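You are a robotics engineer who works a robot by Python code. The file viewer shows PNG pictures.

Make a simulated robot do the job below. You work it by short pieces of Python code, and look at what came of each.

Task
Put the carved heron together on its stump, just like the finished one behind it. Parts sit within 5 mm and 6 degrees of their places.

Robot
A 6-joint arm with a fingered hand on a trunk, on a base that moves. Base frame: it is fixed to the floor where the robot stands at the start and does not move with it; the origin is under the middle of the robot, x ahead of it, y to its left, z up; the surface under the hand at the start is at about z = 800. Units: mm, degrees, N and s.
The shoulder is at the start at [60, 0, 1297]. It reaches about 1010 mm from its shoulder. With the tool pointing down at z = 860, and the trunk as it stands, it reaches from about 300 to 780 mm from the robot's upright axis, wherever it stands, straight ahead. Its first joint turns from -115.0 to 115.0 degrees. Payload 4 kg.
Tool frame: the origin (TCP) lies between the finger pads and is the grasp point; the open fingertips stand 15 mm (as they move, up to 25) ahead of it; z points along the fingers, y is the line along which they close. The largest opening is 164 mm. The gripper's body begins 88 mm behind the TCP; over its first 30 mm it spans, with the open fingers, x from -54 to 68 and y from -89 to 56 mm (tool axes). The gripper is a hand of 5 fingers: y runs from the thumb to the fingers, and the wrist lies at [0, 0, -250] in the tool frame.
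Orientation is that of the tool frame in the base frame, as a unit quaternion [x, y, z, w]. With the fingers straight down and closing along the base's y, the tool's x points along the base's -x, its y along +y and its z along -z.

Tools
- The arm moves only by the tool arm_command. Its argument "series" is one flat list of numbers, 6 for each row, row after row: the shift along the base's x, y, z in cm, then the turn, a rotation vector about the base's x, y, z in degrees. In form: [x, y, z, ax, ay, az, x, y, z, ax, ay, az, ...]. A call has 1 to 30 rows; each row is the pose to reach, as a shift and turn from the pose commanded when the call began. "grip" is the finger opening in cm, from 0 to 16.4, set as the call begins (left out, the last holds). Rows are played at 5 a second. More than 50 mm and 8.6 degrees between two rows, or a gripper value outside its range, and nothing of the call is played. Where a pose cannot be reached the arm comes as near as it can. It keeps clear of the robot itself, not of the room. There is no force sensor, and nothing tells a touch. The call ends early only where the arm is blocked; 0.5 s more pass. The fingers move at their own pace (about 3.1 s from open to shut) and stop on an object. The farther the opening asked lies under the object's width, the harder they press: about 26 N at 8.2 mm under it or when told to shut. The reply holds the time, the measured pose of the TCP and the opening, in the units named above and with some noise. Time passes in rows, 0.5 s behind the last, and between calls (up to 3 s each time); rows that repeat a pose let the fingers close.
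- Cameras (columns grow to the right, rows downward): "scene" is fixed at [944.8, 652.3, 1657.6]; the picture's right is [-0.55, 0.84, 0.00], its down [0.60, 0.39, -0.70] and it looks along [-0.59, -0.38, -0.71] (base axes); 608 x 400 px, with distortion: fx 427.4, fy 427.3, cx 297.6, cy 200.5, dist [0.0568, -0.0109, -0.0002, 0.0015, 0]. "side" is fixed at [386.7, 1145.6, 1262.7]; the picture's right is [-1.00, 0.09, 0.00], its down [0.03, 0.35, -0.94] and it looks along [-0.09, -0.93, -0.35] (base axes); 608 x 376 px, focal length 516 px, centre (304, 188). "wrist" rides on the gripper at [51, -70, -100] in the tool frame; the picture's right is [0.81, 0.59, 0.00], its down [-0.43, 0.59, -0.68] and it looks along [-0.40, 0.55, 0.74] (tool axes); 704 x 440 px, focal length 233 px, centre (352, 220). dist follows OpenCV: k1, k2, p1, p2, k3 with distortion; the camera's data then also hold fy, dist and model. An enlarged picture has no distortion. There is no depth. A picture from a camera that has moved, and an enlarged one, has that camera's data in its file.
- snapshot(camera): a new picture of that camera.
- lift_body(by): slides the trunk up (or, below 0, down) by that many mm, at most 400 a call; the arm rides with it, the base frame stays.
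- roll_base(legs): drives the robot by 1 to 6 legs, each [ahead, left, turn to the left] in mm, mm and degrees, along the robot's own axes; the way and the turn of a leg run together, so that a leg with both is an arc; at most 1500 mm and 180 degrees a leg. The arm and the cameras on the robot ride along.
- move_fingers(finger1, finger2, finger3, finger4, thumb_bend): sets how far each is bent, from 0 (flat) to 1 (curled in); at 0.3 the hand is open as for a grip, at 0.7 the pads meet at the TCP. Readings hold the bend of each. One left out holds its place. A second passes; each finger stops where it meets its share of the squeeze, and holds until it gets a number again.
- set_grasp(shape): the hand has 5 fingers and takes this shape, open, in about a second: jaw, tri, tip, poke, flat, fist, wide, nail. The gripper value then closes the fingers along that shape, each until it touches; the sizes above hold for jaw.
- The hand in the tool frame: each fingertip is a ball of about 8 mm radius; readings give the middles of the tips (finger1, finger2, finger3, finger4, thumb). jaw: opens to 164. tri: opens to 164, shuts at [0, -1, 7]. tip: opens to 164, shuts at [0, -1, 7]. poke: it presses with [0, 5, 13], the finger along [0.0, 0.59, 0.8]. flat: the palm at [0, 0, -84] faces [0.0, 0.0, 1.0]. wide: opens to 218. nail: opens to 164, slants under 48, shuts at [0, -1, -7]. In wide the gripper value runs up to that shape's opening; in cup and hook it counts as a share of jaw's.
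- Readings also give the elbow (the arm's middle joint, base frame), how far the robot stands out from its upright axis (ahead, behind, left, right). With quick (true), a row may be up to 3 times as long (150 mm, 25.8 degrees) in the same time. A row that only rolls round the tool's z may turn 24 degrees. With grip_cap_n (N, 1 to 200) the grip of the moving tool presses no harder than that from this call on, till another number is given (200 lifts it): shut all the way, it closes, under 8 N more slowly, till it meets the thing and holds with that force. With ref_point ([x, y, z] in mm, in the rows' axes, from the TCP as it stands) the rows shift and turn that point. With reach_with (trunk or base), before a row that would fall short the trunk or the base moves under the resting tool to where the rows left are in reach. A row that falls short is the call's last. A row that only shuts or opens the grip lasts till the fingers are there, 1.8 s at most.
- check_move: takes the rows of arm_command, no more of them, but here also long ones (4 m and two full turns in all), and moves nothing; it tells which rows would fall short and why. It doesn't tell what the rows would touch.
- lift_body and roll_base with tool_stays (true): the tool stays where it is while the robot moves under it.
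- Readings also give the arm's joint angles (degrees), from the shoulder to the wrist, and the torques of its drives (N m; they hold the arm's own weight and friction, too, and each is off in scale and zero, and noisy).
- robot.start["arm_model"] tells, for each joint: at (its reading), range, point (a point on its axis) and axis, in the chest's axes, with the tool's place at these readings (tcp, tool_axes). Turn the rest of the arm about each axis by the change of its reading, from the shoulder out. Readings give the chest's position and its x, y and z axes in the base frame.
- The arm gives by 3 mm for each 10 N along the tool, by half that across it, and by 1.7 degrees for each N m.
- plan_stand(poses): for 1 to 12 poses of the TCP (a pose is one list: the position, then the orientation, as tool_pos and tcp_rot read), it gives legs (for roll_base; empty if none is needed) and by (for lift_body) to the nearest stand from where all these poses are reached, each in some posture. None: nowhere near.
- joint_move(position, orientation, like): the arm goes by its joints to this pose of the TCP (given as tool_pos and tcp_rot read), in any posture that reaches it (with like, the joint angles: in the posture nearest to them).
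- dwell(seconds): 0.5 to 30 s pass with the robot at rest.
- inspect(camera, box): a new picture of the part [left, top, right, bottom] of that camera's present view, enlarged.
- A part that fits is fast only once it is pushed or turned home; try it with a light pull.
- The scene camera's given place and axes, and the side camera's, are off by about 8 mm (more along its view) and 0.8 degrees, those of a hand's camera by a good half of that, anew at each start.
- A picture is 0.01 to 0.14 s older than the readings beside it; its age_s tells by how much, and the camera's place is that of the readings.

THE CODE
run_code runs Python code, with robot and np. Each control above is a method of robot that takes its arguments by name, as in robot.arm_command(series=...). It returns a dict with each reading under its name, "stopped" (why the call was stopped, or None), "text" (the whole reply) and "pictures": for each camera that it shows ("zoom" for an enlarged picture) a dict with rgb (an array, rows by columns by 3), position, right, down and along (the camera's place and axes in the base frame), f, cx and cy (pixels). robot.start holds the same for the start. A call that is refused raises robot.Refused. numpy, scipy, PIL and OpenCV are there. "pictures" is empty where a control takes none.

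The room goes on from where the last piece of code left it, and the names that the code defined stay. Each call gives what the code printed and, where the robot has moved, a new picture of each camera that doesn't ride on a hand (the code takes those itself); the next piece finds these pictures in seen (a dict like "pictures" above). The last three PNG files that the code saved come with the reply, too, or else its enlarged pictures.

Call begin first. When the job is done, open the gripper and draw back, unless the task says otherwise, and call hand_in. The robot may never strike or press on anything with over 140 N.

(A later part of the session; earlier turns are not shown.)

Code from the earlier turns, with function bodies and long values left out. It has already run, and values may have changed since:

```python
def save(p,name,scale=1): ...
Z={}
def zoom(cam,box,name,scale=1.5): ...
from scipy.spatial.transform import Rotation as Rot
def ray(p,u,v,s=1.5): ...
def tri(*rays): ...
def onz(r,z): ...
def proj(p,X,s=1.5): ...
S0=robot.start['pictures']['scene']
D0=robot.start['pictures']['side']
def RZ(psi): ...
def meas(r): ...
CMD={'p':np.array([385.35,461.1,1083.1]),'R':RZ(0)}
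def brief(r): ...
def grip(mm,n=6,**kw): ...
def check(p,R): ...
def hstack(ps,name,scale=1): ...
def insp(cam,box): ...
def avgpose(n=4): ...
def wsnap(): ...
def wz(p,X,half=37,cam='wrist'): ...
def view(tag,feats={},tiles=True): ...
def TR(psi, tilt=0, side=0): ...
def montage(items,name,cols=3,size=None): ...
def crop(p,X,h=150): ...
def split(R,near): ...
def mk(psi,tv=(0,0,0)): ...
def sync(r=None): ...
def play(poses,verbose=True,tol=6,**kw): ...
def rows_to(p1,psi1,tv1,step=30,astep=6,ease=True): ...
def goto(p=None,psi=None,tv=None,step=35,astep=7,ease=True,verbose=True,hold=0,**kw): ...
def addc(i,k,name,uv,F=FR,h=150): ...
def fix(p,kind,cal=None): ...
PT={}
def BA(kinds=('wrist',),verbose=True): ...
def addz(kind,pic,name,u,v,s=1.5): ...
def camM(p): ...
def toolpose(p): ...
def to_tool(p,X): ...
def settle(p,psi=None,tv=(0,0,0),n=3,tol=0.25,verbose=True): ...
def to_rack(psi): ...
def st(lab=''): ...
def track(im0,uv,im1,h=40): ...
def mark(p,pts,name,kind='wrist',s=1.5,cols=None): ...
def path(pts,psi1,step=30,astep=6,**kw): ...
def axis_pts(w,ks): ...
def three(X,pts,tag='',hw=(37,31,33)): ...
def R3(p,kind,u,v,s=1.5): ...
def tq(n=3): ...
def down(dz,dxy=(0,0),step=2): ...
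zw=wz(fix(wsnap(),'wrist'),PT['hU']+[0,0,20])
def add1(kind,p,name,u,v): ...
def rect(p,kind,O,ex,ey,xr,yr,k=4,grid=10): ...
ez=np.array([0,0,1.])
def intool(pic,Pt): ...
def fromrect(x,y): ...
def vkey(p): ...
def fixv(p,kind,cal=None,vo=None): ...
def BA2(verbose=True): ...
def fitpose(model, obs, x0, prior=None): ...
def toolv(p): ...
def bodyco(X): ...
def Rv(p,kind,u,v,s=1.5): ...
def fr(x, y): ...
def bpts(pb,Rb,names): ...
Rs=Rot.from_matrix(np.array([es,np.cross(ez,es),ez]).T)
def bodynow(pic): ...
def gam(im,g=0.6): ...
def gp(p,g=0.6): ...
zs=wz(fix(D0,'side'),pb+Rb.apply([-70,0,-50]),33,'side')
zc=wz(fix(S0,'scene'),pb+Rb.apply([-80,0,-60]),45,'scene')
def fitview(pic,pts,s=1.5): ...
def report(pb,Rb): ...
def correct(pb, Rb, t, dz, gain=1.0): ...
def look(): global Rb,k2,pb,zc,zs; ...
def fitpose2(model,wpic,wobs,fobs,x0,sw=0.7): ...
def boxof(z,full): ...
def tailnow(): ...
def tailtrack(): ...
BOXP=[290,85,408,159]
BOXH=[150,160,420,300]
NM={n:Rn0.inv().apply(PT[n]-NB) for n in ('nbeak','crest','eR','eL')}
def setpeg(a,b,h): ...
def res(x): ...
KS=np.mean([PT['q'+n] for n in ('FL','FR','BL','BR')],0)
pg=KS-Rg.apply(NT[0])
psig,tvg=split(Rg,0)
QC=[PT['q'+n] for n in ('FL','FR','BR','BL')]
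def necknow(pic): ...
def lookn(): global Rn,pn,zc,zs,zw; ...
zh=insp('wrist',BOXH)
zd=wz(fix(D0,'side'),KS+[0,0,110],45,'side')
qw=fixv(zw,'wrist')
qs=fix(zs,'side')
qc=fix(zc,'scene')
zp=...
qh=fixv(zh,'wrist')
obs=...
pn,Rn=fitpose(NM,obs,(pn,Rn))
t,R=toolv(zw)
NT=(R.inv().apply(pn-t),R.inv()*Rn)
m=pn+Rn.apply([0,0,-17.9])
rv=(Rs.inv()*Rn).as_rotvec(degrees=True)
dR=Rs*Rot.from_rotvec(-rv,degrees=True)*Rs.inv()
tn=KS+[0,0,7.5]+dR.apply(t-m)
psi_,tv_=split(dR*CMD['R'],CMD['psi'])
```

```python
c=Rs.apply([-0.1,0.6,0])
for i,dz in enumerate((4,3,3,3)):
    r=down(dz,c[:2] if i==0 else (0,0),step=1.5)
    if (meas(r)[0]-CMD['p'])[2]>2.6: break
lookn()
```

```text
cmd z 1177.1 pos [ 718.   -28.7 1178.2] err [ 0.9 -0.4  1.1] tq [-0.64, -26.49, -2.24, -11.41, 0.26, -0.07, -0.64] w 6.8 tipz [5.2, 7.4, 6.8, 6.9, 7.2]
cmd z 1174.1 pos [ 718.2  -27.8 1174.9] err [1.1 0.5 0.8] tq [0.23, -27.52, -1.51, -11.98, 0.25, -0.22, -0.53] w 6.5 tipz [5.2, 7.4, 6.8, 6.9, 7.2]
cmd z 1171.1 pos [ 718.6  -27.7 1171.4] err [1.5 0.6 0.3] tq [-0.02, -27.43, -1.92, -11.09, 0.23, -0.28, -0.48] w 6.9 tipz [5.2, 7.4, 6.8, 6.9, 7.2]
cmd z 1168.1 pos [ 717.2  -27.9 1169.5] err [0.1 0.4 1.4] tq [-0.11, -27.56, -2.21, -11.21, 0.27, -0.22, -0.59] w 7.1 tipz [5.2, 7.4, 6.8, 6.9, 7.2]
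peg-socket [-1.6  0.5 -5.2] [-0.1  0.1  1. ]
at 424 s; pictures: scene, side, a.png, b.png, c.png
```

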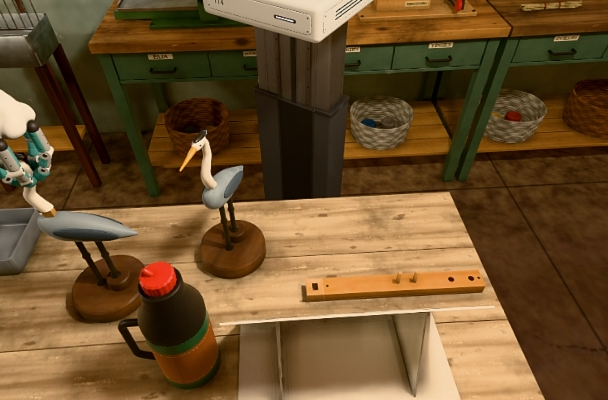

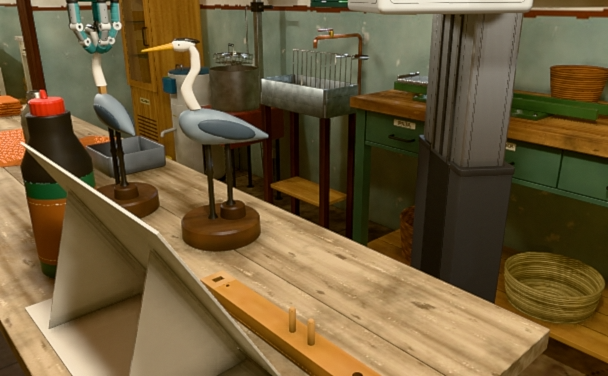

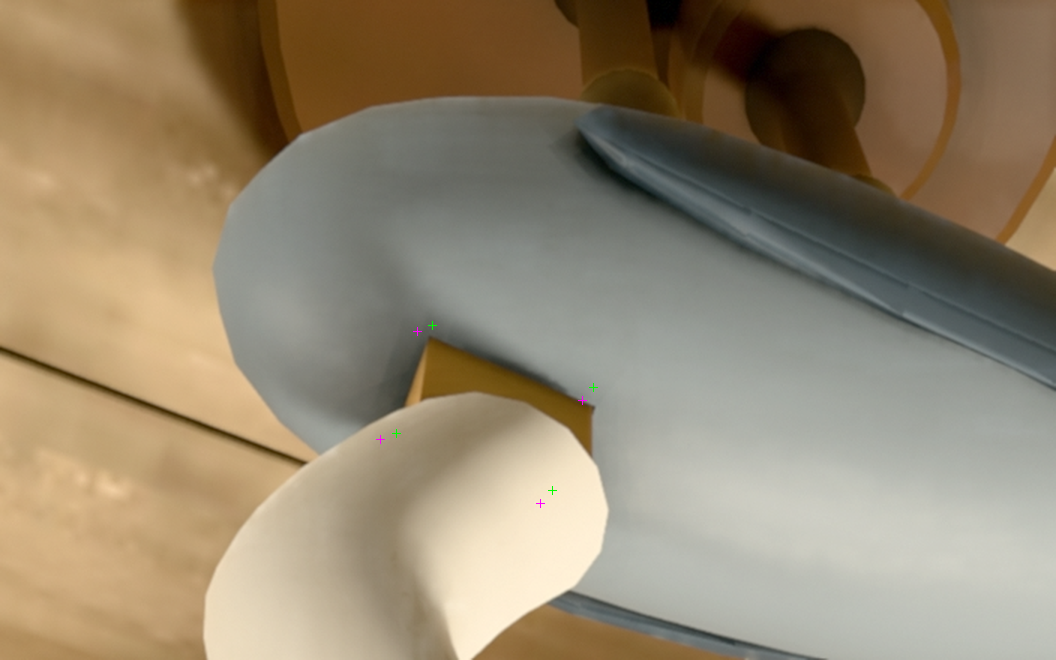

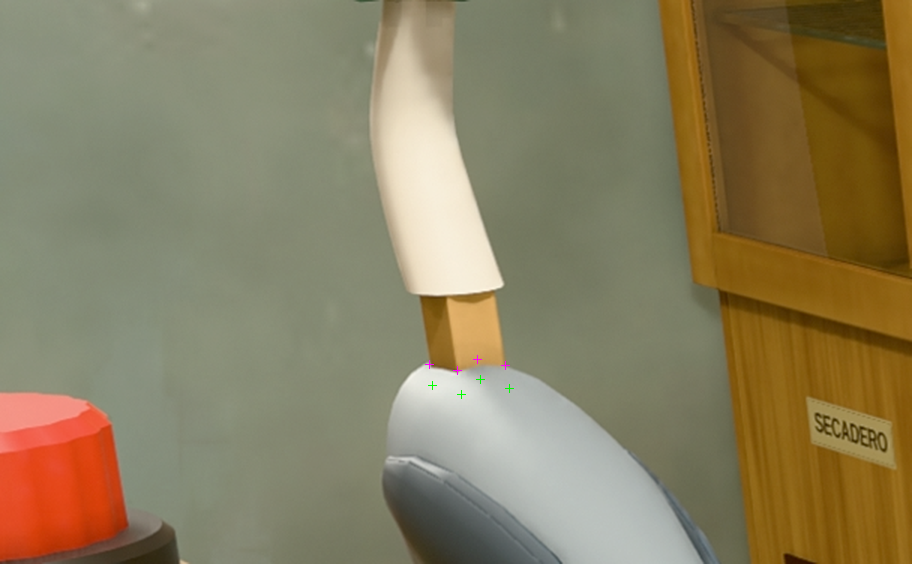

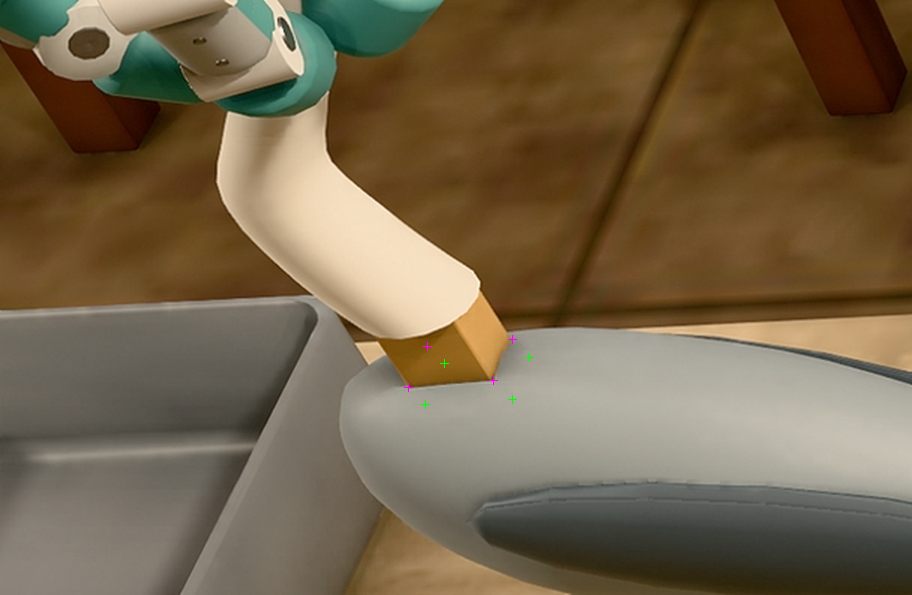

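```python
c=Rs.apply([0.6,0,0])
for i,dz in enumerate((4,4,3,3,2,2,2)):
    r=down(dz,c[:2] if i==0 else (0,0),step=1.5)
    if r['joint torques'][1]>-23.5: break
lookn()
```

```text
cmd z 1164.1 pos [ 718.9  -30.1 1164.6] err [ 1.4 -1.3  0.5] tq [0.41, -26.51, -1.58, -11.51, 0.21, -0.12, -0.58] w 7.0 tipz [5.2, 7.4, 6.8, 6.9, 7.2]
cmd z 1160.1 pos [ 718.5  -30.2 1160.8] err [ 1.  -1.4  0.7] tq [0.93, -28.56, -1.51, -11.61, 0.22, -0.21, -0.48] w 6.6 tipz [5.2, 7.4, 6.8, 6.9, 7.2]
cmd z 1157.1 pos [ 718.5  -28.8 1158.4] err [1.  0.  1.3] tq [0.76, -27.88, -1.91, -11.48, 0.28, -0.2, -0.52] w 6.6 tipz [5.2, 7.4, 6.8, 6.9, 7.2]
cmd z 1154.1 pos [ 719.1  -28.2 1154.7] err [1.6 0.6 0.6] tq [0.48, -28.08, -2.67, -11.04, 0.26, -0.28, -0.53] w 6.8 tipz [5.2, 7.4, 6.8, 6.9, 7.2]
cmd z 1152.1 pos [ 719.9  -29.5 1152.1] err [ 2.4 -0.7 -0. ] tq [-0.17, -28.12, -2.67, -10.32, 0.15, -0.32, -0.51] w 6.8 tipz [5.2, 7.4, 6.8, 6.9, 7.2]
cmd z 1150.1 pos [ 719.2  -27.7 1151.8] err [1.7 1.1 1.7] tq [-1.06, -25.8, -2.04, -9.76, 0.24, -0.1, -0.51] w 6.8 tipz [5.2, 7.4, 6.8, 6.9, 7.2]
cmd z 1148.1 pos [ 719.5  -27.7 1151.5] err [2.  1.1 3.4] tq [-0.14, -23.94, -2.35, -9.07, 0.21, -0.06, -0.65] w 6.9 tipz [5.2, 7.4, 6.8, 6.9, 7.2]
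peg-socket [ -0.2   1.  -23.1] [0.1 0.1 1. ]
at 431 s; pictures: scene, side, a.png, b.png, c.png
```

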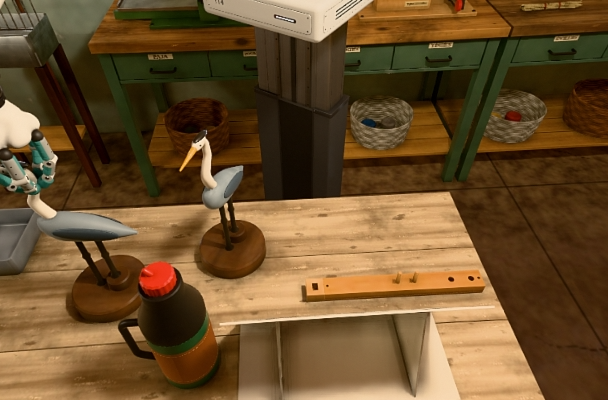

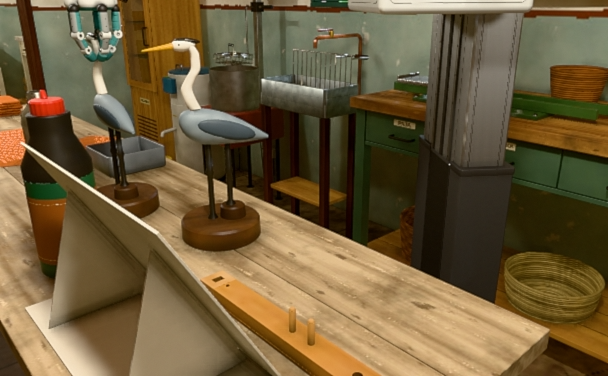

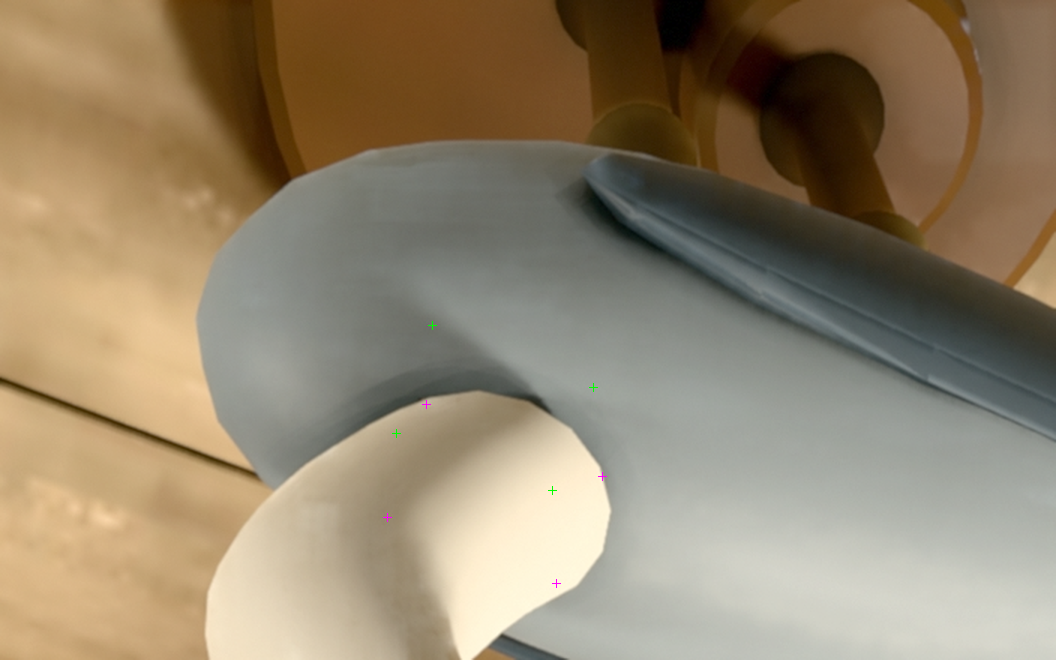

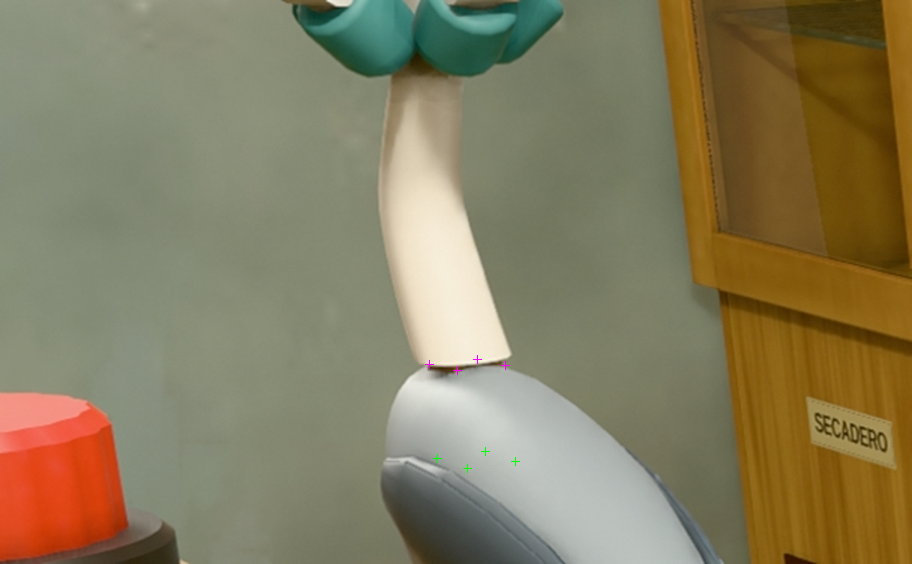

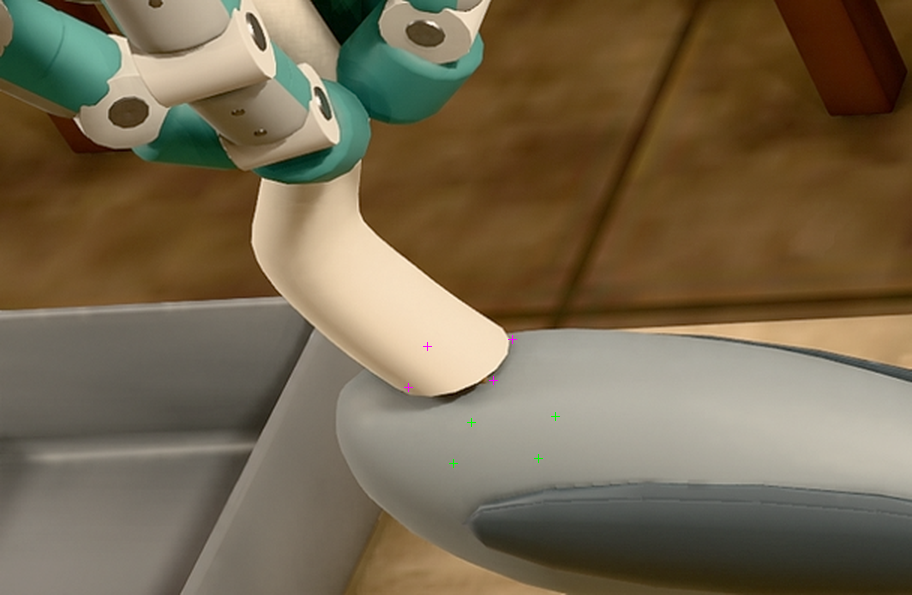

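```python
down(-2.8)
r=grip(30,5); r=grip(90,9); print(r['fingertips'])
w=insp('wrist',[150,60,520,320]); save(w,'a.png',1.5)
hstack([wz(fix(D0,'side'),KS+[0,0,80],50,'side'),wz(fix(S0,'scene'),KS+[0,0,60],55,'scene')],'b.png',1.25)
```

```text
cmd z 1150.9 pos [ 719.   -27.3 1153. ] err [1.5 1.5 2.1] tq [-0.27, -26.76, -2.31, -11.08, 0.22, -0.2, -0.49] w 6.8 tipz [5.2, 7.4, 6.8, 6.9, 7.2]
t 433.6 pos [ 718.6  -27.6 1153. ] err [1.1 1.2 2.1] roterr [0.02, 0.25, 0.2] w 30.1 stop None
t 436.6 pos [ 718.6  -27.6 1153. ] err [1.1 1.2 2.1] roterr [0.02, 0.25, 0.2] w 89.4 stop None
[[50.0, -16.2, 7.6], [30.5, 42.8, 6.6], [-31.3, 43.1, 6.8], [-49.7, -15.6, 7.3], [0.2, -52.5, 6.0]]
at 437 s; pictures: scene, side, a.png, b.png
```

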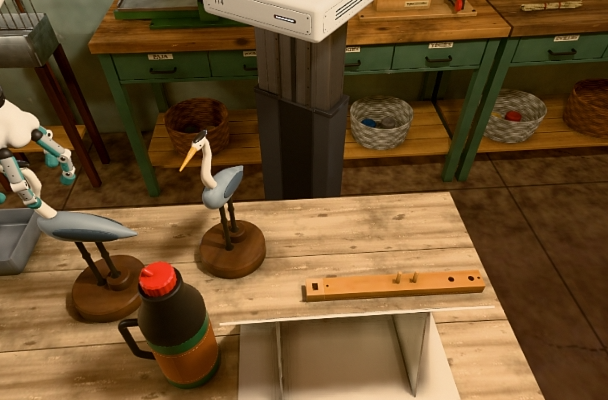

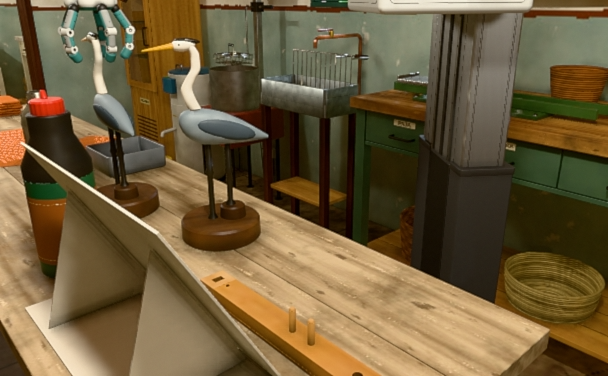

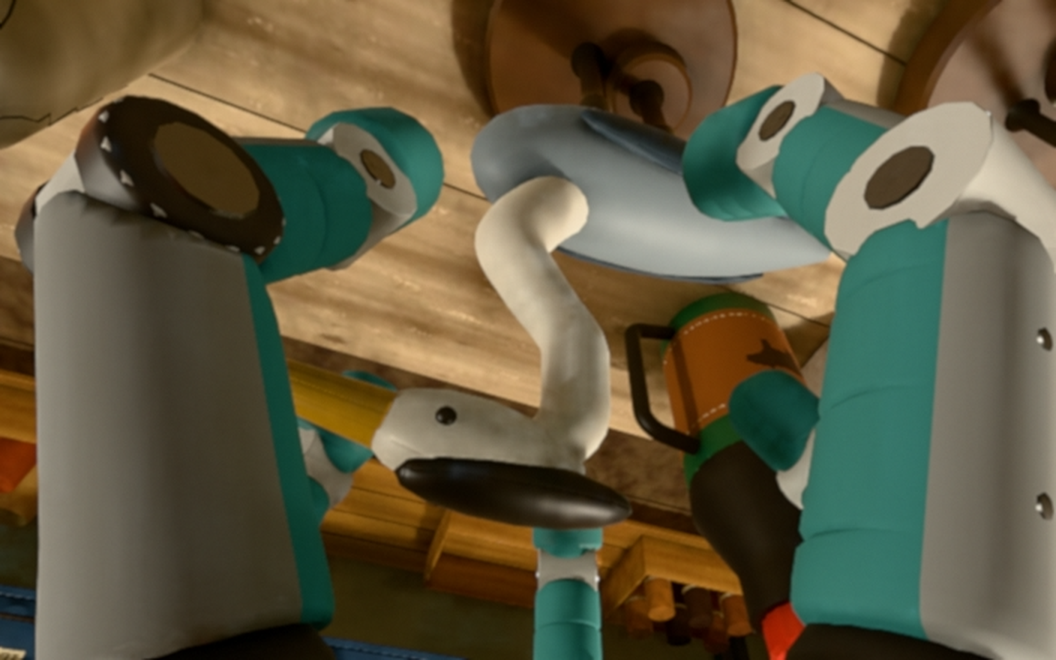

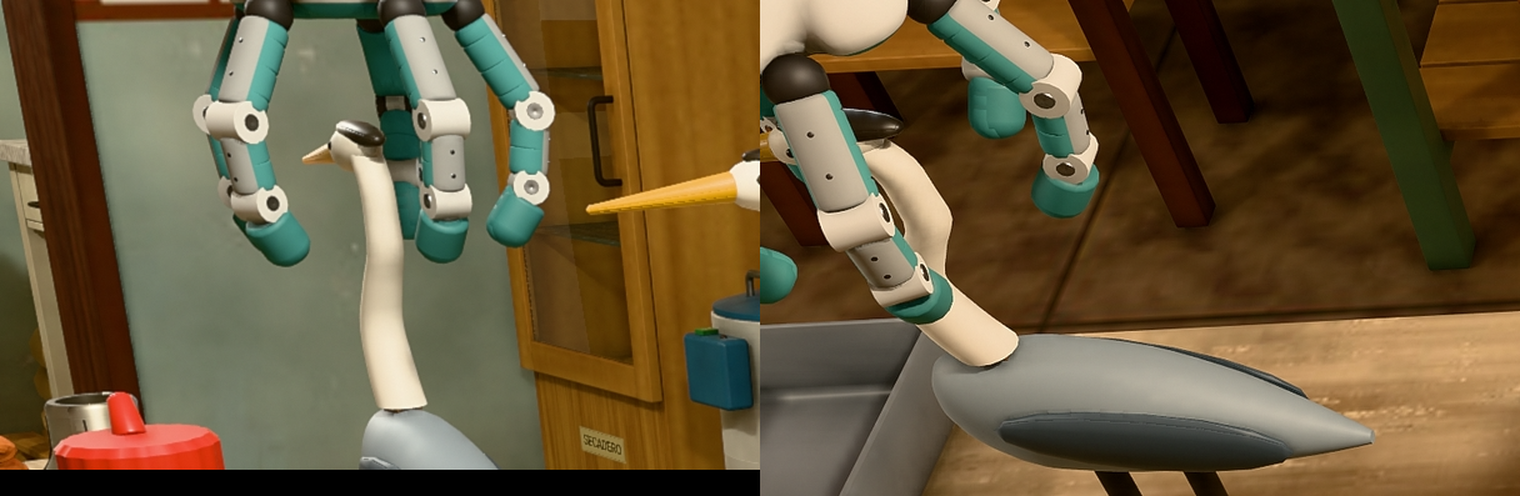

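```python
goto(CMD['p']+[0,0,80],step=8)
goto([712,-30,1290],CMD['psi'],(0,0,0),step=15,grip=16.4)
r=robot.dwell(seconds=2)
wf=wsnap(); Z['w_fin']=wz(fix(wf,'wrist'),KS+Rs.apply([10,0,80]),75)
path([[600,-90,1370],[520,-150,1370]],-30,step=25)
r=robot.dwell(seconds=3)
Z['d_fin']=insp('side',[60,20,290,255]); Z['s_fin']=insp('scene',[-10,120,290,330])
save(Z['w_fin'],'a.png',1.5); save(Z['d_fin'],'b.png',2); save(Z['s_fin'],'c.png',2)
```

```text
t 440.2 pos [ 719.   -30.1 1230.5] err [ 1.5 -1.3 -0.4] roterr [0.02, 0.25, 0.2] w 89.4 stop None
t 441.9 pos [ 713.2  -30.5 1290.9] err [ 1.2 -0.5  0.9] roterr [0.22, 0.24, -0.03] w 163.7 stop None
t 448.0 pos [ 520.3 -149.9 1369.9] err [ 0.3  0.1 -0.1] roterr [0.06, 0.22, 0.34] w 163.7 stop None
Traceback (most recent call last):
  File "code72", line 8, in <module>
    Z['d_fin']=insp('side',[60,20,290,255]); Z['s_fin']=insp('scene',[-10,120,290,330])
                                                        ~~~~^^^^^^^^^^^^^^^^^^^^^^^^^^^
  File "code6", line 45, in insp
    def insp(cam,box): return robot.inspect(camera=cam,box=[float(b) for b in box])['pictures']['zoom']
                              ~~~~~~~~~~~~~^^^^^^^^^^^^^^^^^^^^^^^^^^^^^^^^^^^^^^^^
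Refused: -10.0 is not a number from 0 to 608
at 451 s; pictures: scene, side, 678_zoom.png, 681_zoom.png
```

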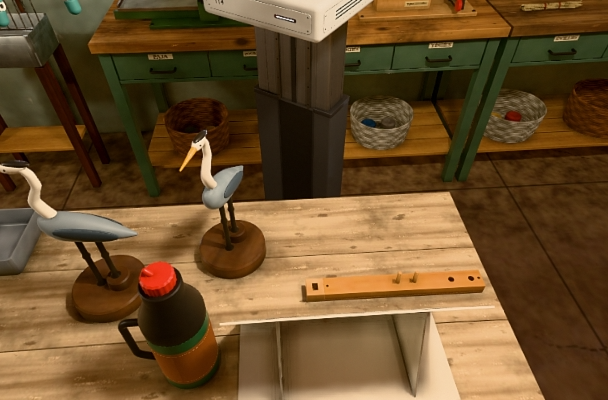

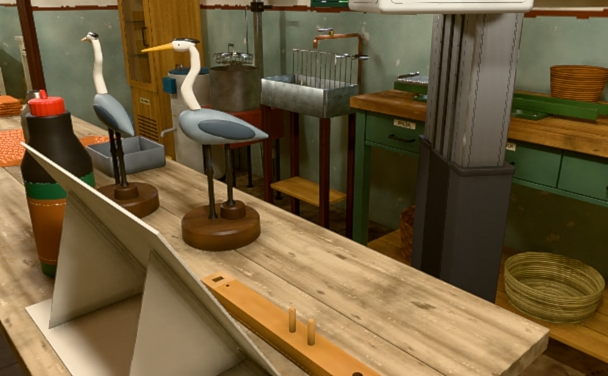

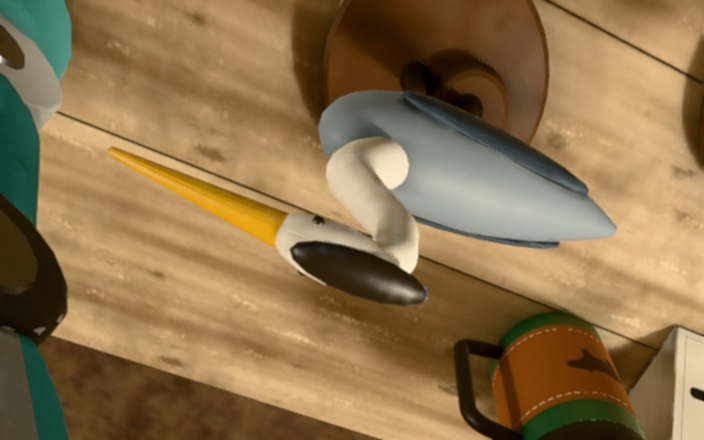

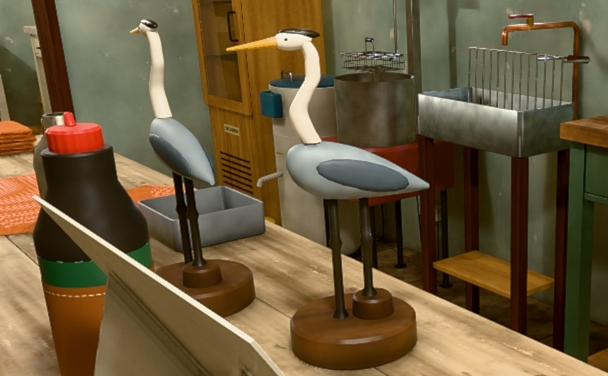

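```python
Z['d_head']=wz(fix(D0,'side'),KS+[0,0,90],33,'side'); Z['s_our']=insp('scene',[0,150,150,250]); Z['s_mod']=insp('scene',[160,120,260,270])
H0=PT['hL']; es=PT['hL']-PT['hU']; es[2]=0; es/=np.linalg.norm(es); Rs=Rot.from_matrix(np.array([es,np.cross(ez,es),ez]).T)
mb=tri(R3(Z['s_model'],'scene',294,184),R3(Z['d_m1'],'side',87,99))[0]; mt=tri(R3(Z['s_model'],'scene',518,166),R3(Z['d_m1'],'side',683,499))[0]; mc=tri(R3(Z['s_model'],'scene',386,38),R3(Z['d_m1'],'side',362,57))[0]
mL=onz(R3(Z['s_model'],'scene',470,460),H0[2]+1); mL[2]=H0[2]; mh=(mb-mt)*[1,1,0]; mh/=np.linalg.norm(mh); Rm=Rot.from_matrix(np.array([mh,np.cross(ez,mh),ez]).T)
REL={n:Rm.inv().apply(X-mL) for n,X in (('beak',mb),('crest',mc),('tail',mt))}; print(REL)
P=[H0+Rs.apply(v) for v in REL.values()]
mark(Z['w_fin'],P,'a.png');mark(Z['d_head'],P,'b.png','side');mark(Z['s_our'],P,'c.png','scene');
```

```text
{'beak': array([103.4,   0.3, 333.8]), 'crest': array([  0.2,  -0.6, 345.9]), 'tail': array([-122.7,    0.3,  159.6])}
at 451 s; pictures: a.png, b.png, c.png
```

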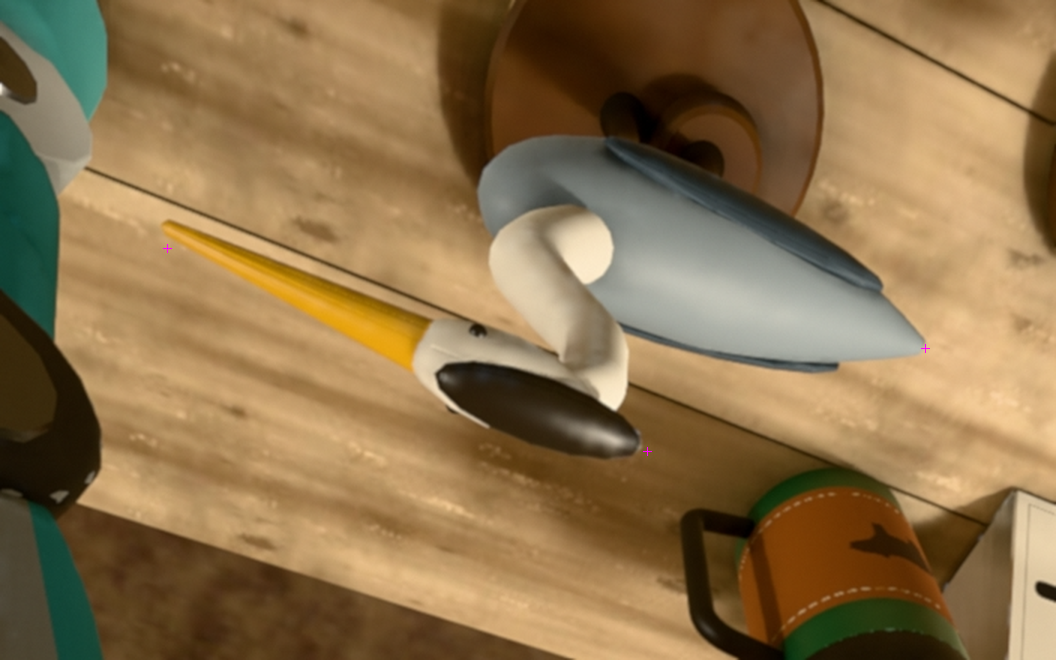

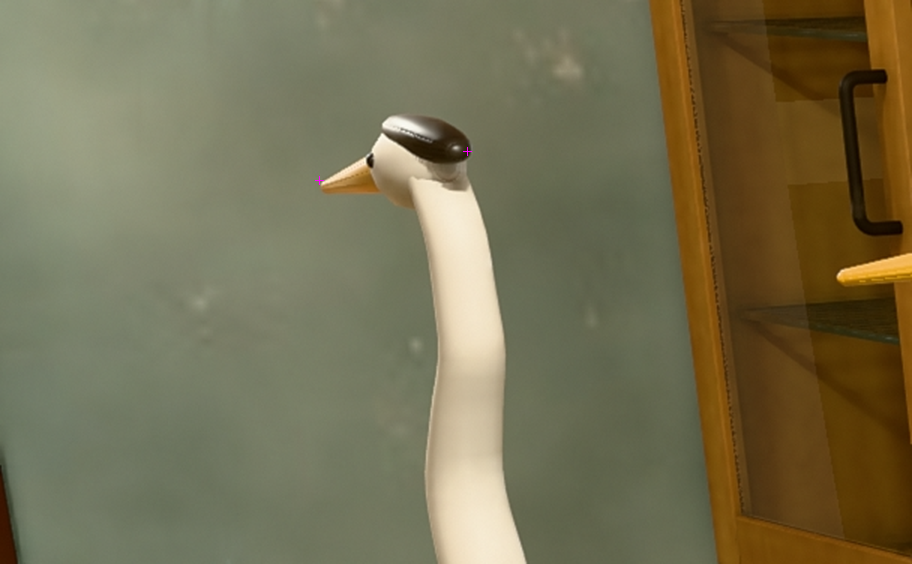

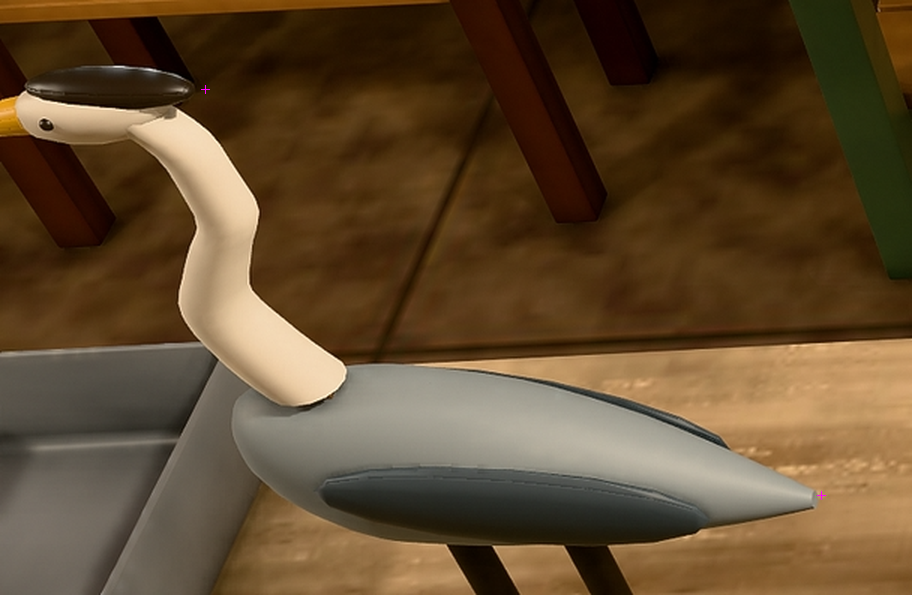

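```python
ours={'beak':tri(R3(Z['w_fin'],'wrist',162,226),R3(Z['d_head'],'side',323,187)),'crest':tri(R3(Z['s_our'],'scene',195,88),R3(Z['d_head'],'side',464,151),R3(Z['w_fin'],'wrist',642,443)),'tail':tri(R3(Z['s_our'],'scene',814,499),R3(Z['w_fin'],'wrist',926,347))}
for n,(X,e) in ours.items(): v=Rs.inv().apply(X-H0); print(n,v,'diff',v-REL[n],round(float(np.linalg.norm(v-REL[n])),1),e)
a=ours['beak'][0]-ours['crest'][0]; b=Rs.apply(REL['beak']-REL['crest']); print('head angle diff',np.degrees(np.arccos(a@b/np.linalg.norm(a)/np.linalg.norm(b))))
r=robot.dwell(seconds=3); S1=robot.snapshot(camera='scene')['pictures']['scene']
for n,uv in {'flask':(157,280),'model':(200,150),'model stump':(233,262),'stump':(84,305),'board':(270,330),'rack':(480,290),'tray':(30,222)}.items():
    p,c=track(S0['rgb'],uv,S1['rgb'],14); print(n,p-uv,round(float(c),2))
print(r['tool_pos'],r['gripper_width'])
save(insp('scene',[0,120,290,330]),'a.png',2)
```

```text
beak [105.6  -1.9 331.5] diff [ 2.2 -2.2 -2.3] 3.9 [0.7 0.7]
crest [  2.6  -1.2 345.9] diff [ 2.4 -0.6 -0. ] 2.5 [0.6 0.5 0.9]
tail [-121.7    0.8  159.6] diff [1.  0.5 0. ] 1.1 [1.5 1.5]
head angle diff 1.5649700399163484
flask [-0.  0.] 1.0
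model [0. 0.] 1.0
model stump [-119.4   38.8] 0.84
stump [-0.  0.] 0.99
board [-0. -0.] 1.0
rack [-0.  0.] 0.88
tray [ 108.9 -157.4] 0.45
[520.2, -149.9, 1369.9] 163.7
at 454 s; pictures: scene, side, a.png
```

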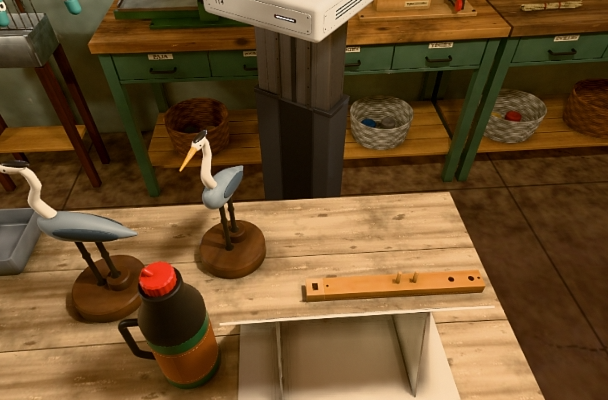

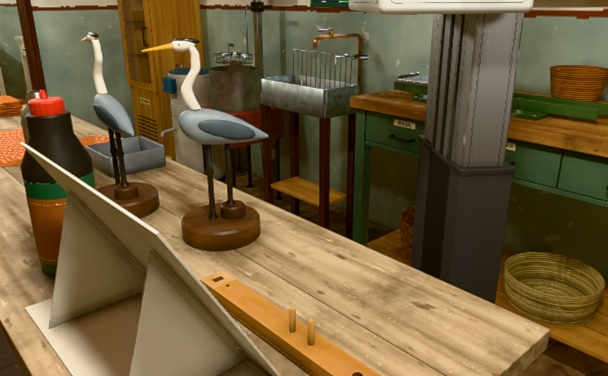

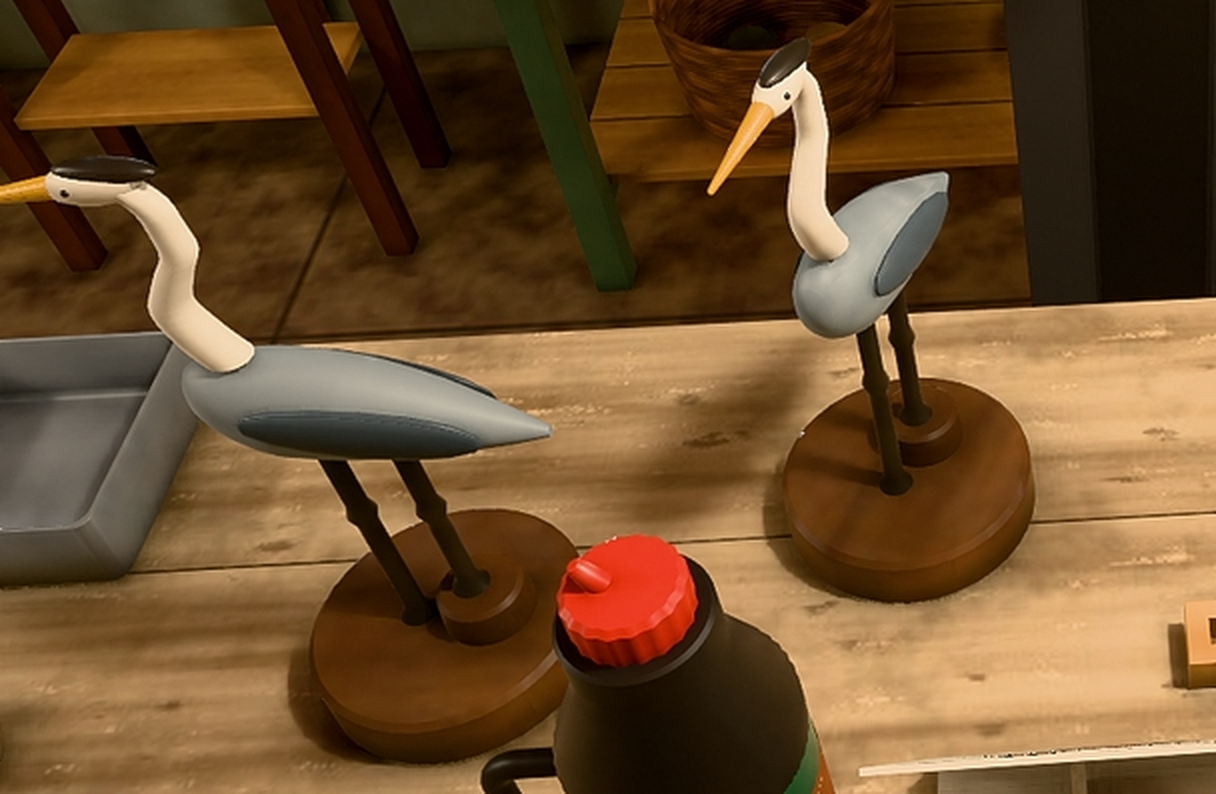

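Request:
hand_in()

```text
Handed in.
```

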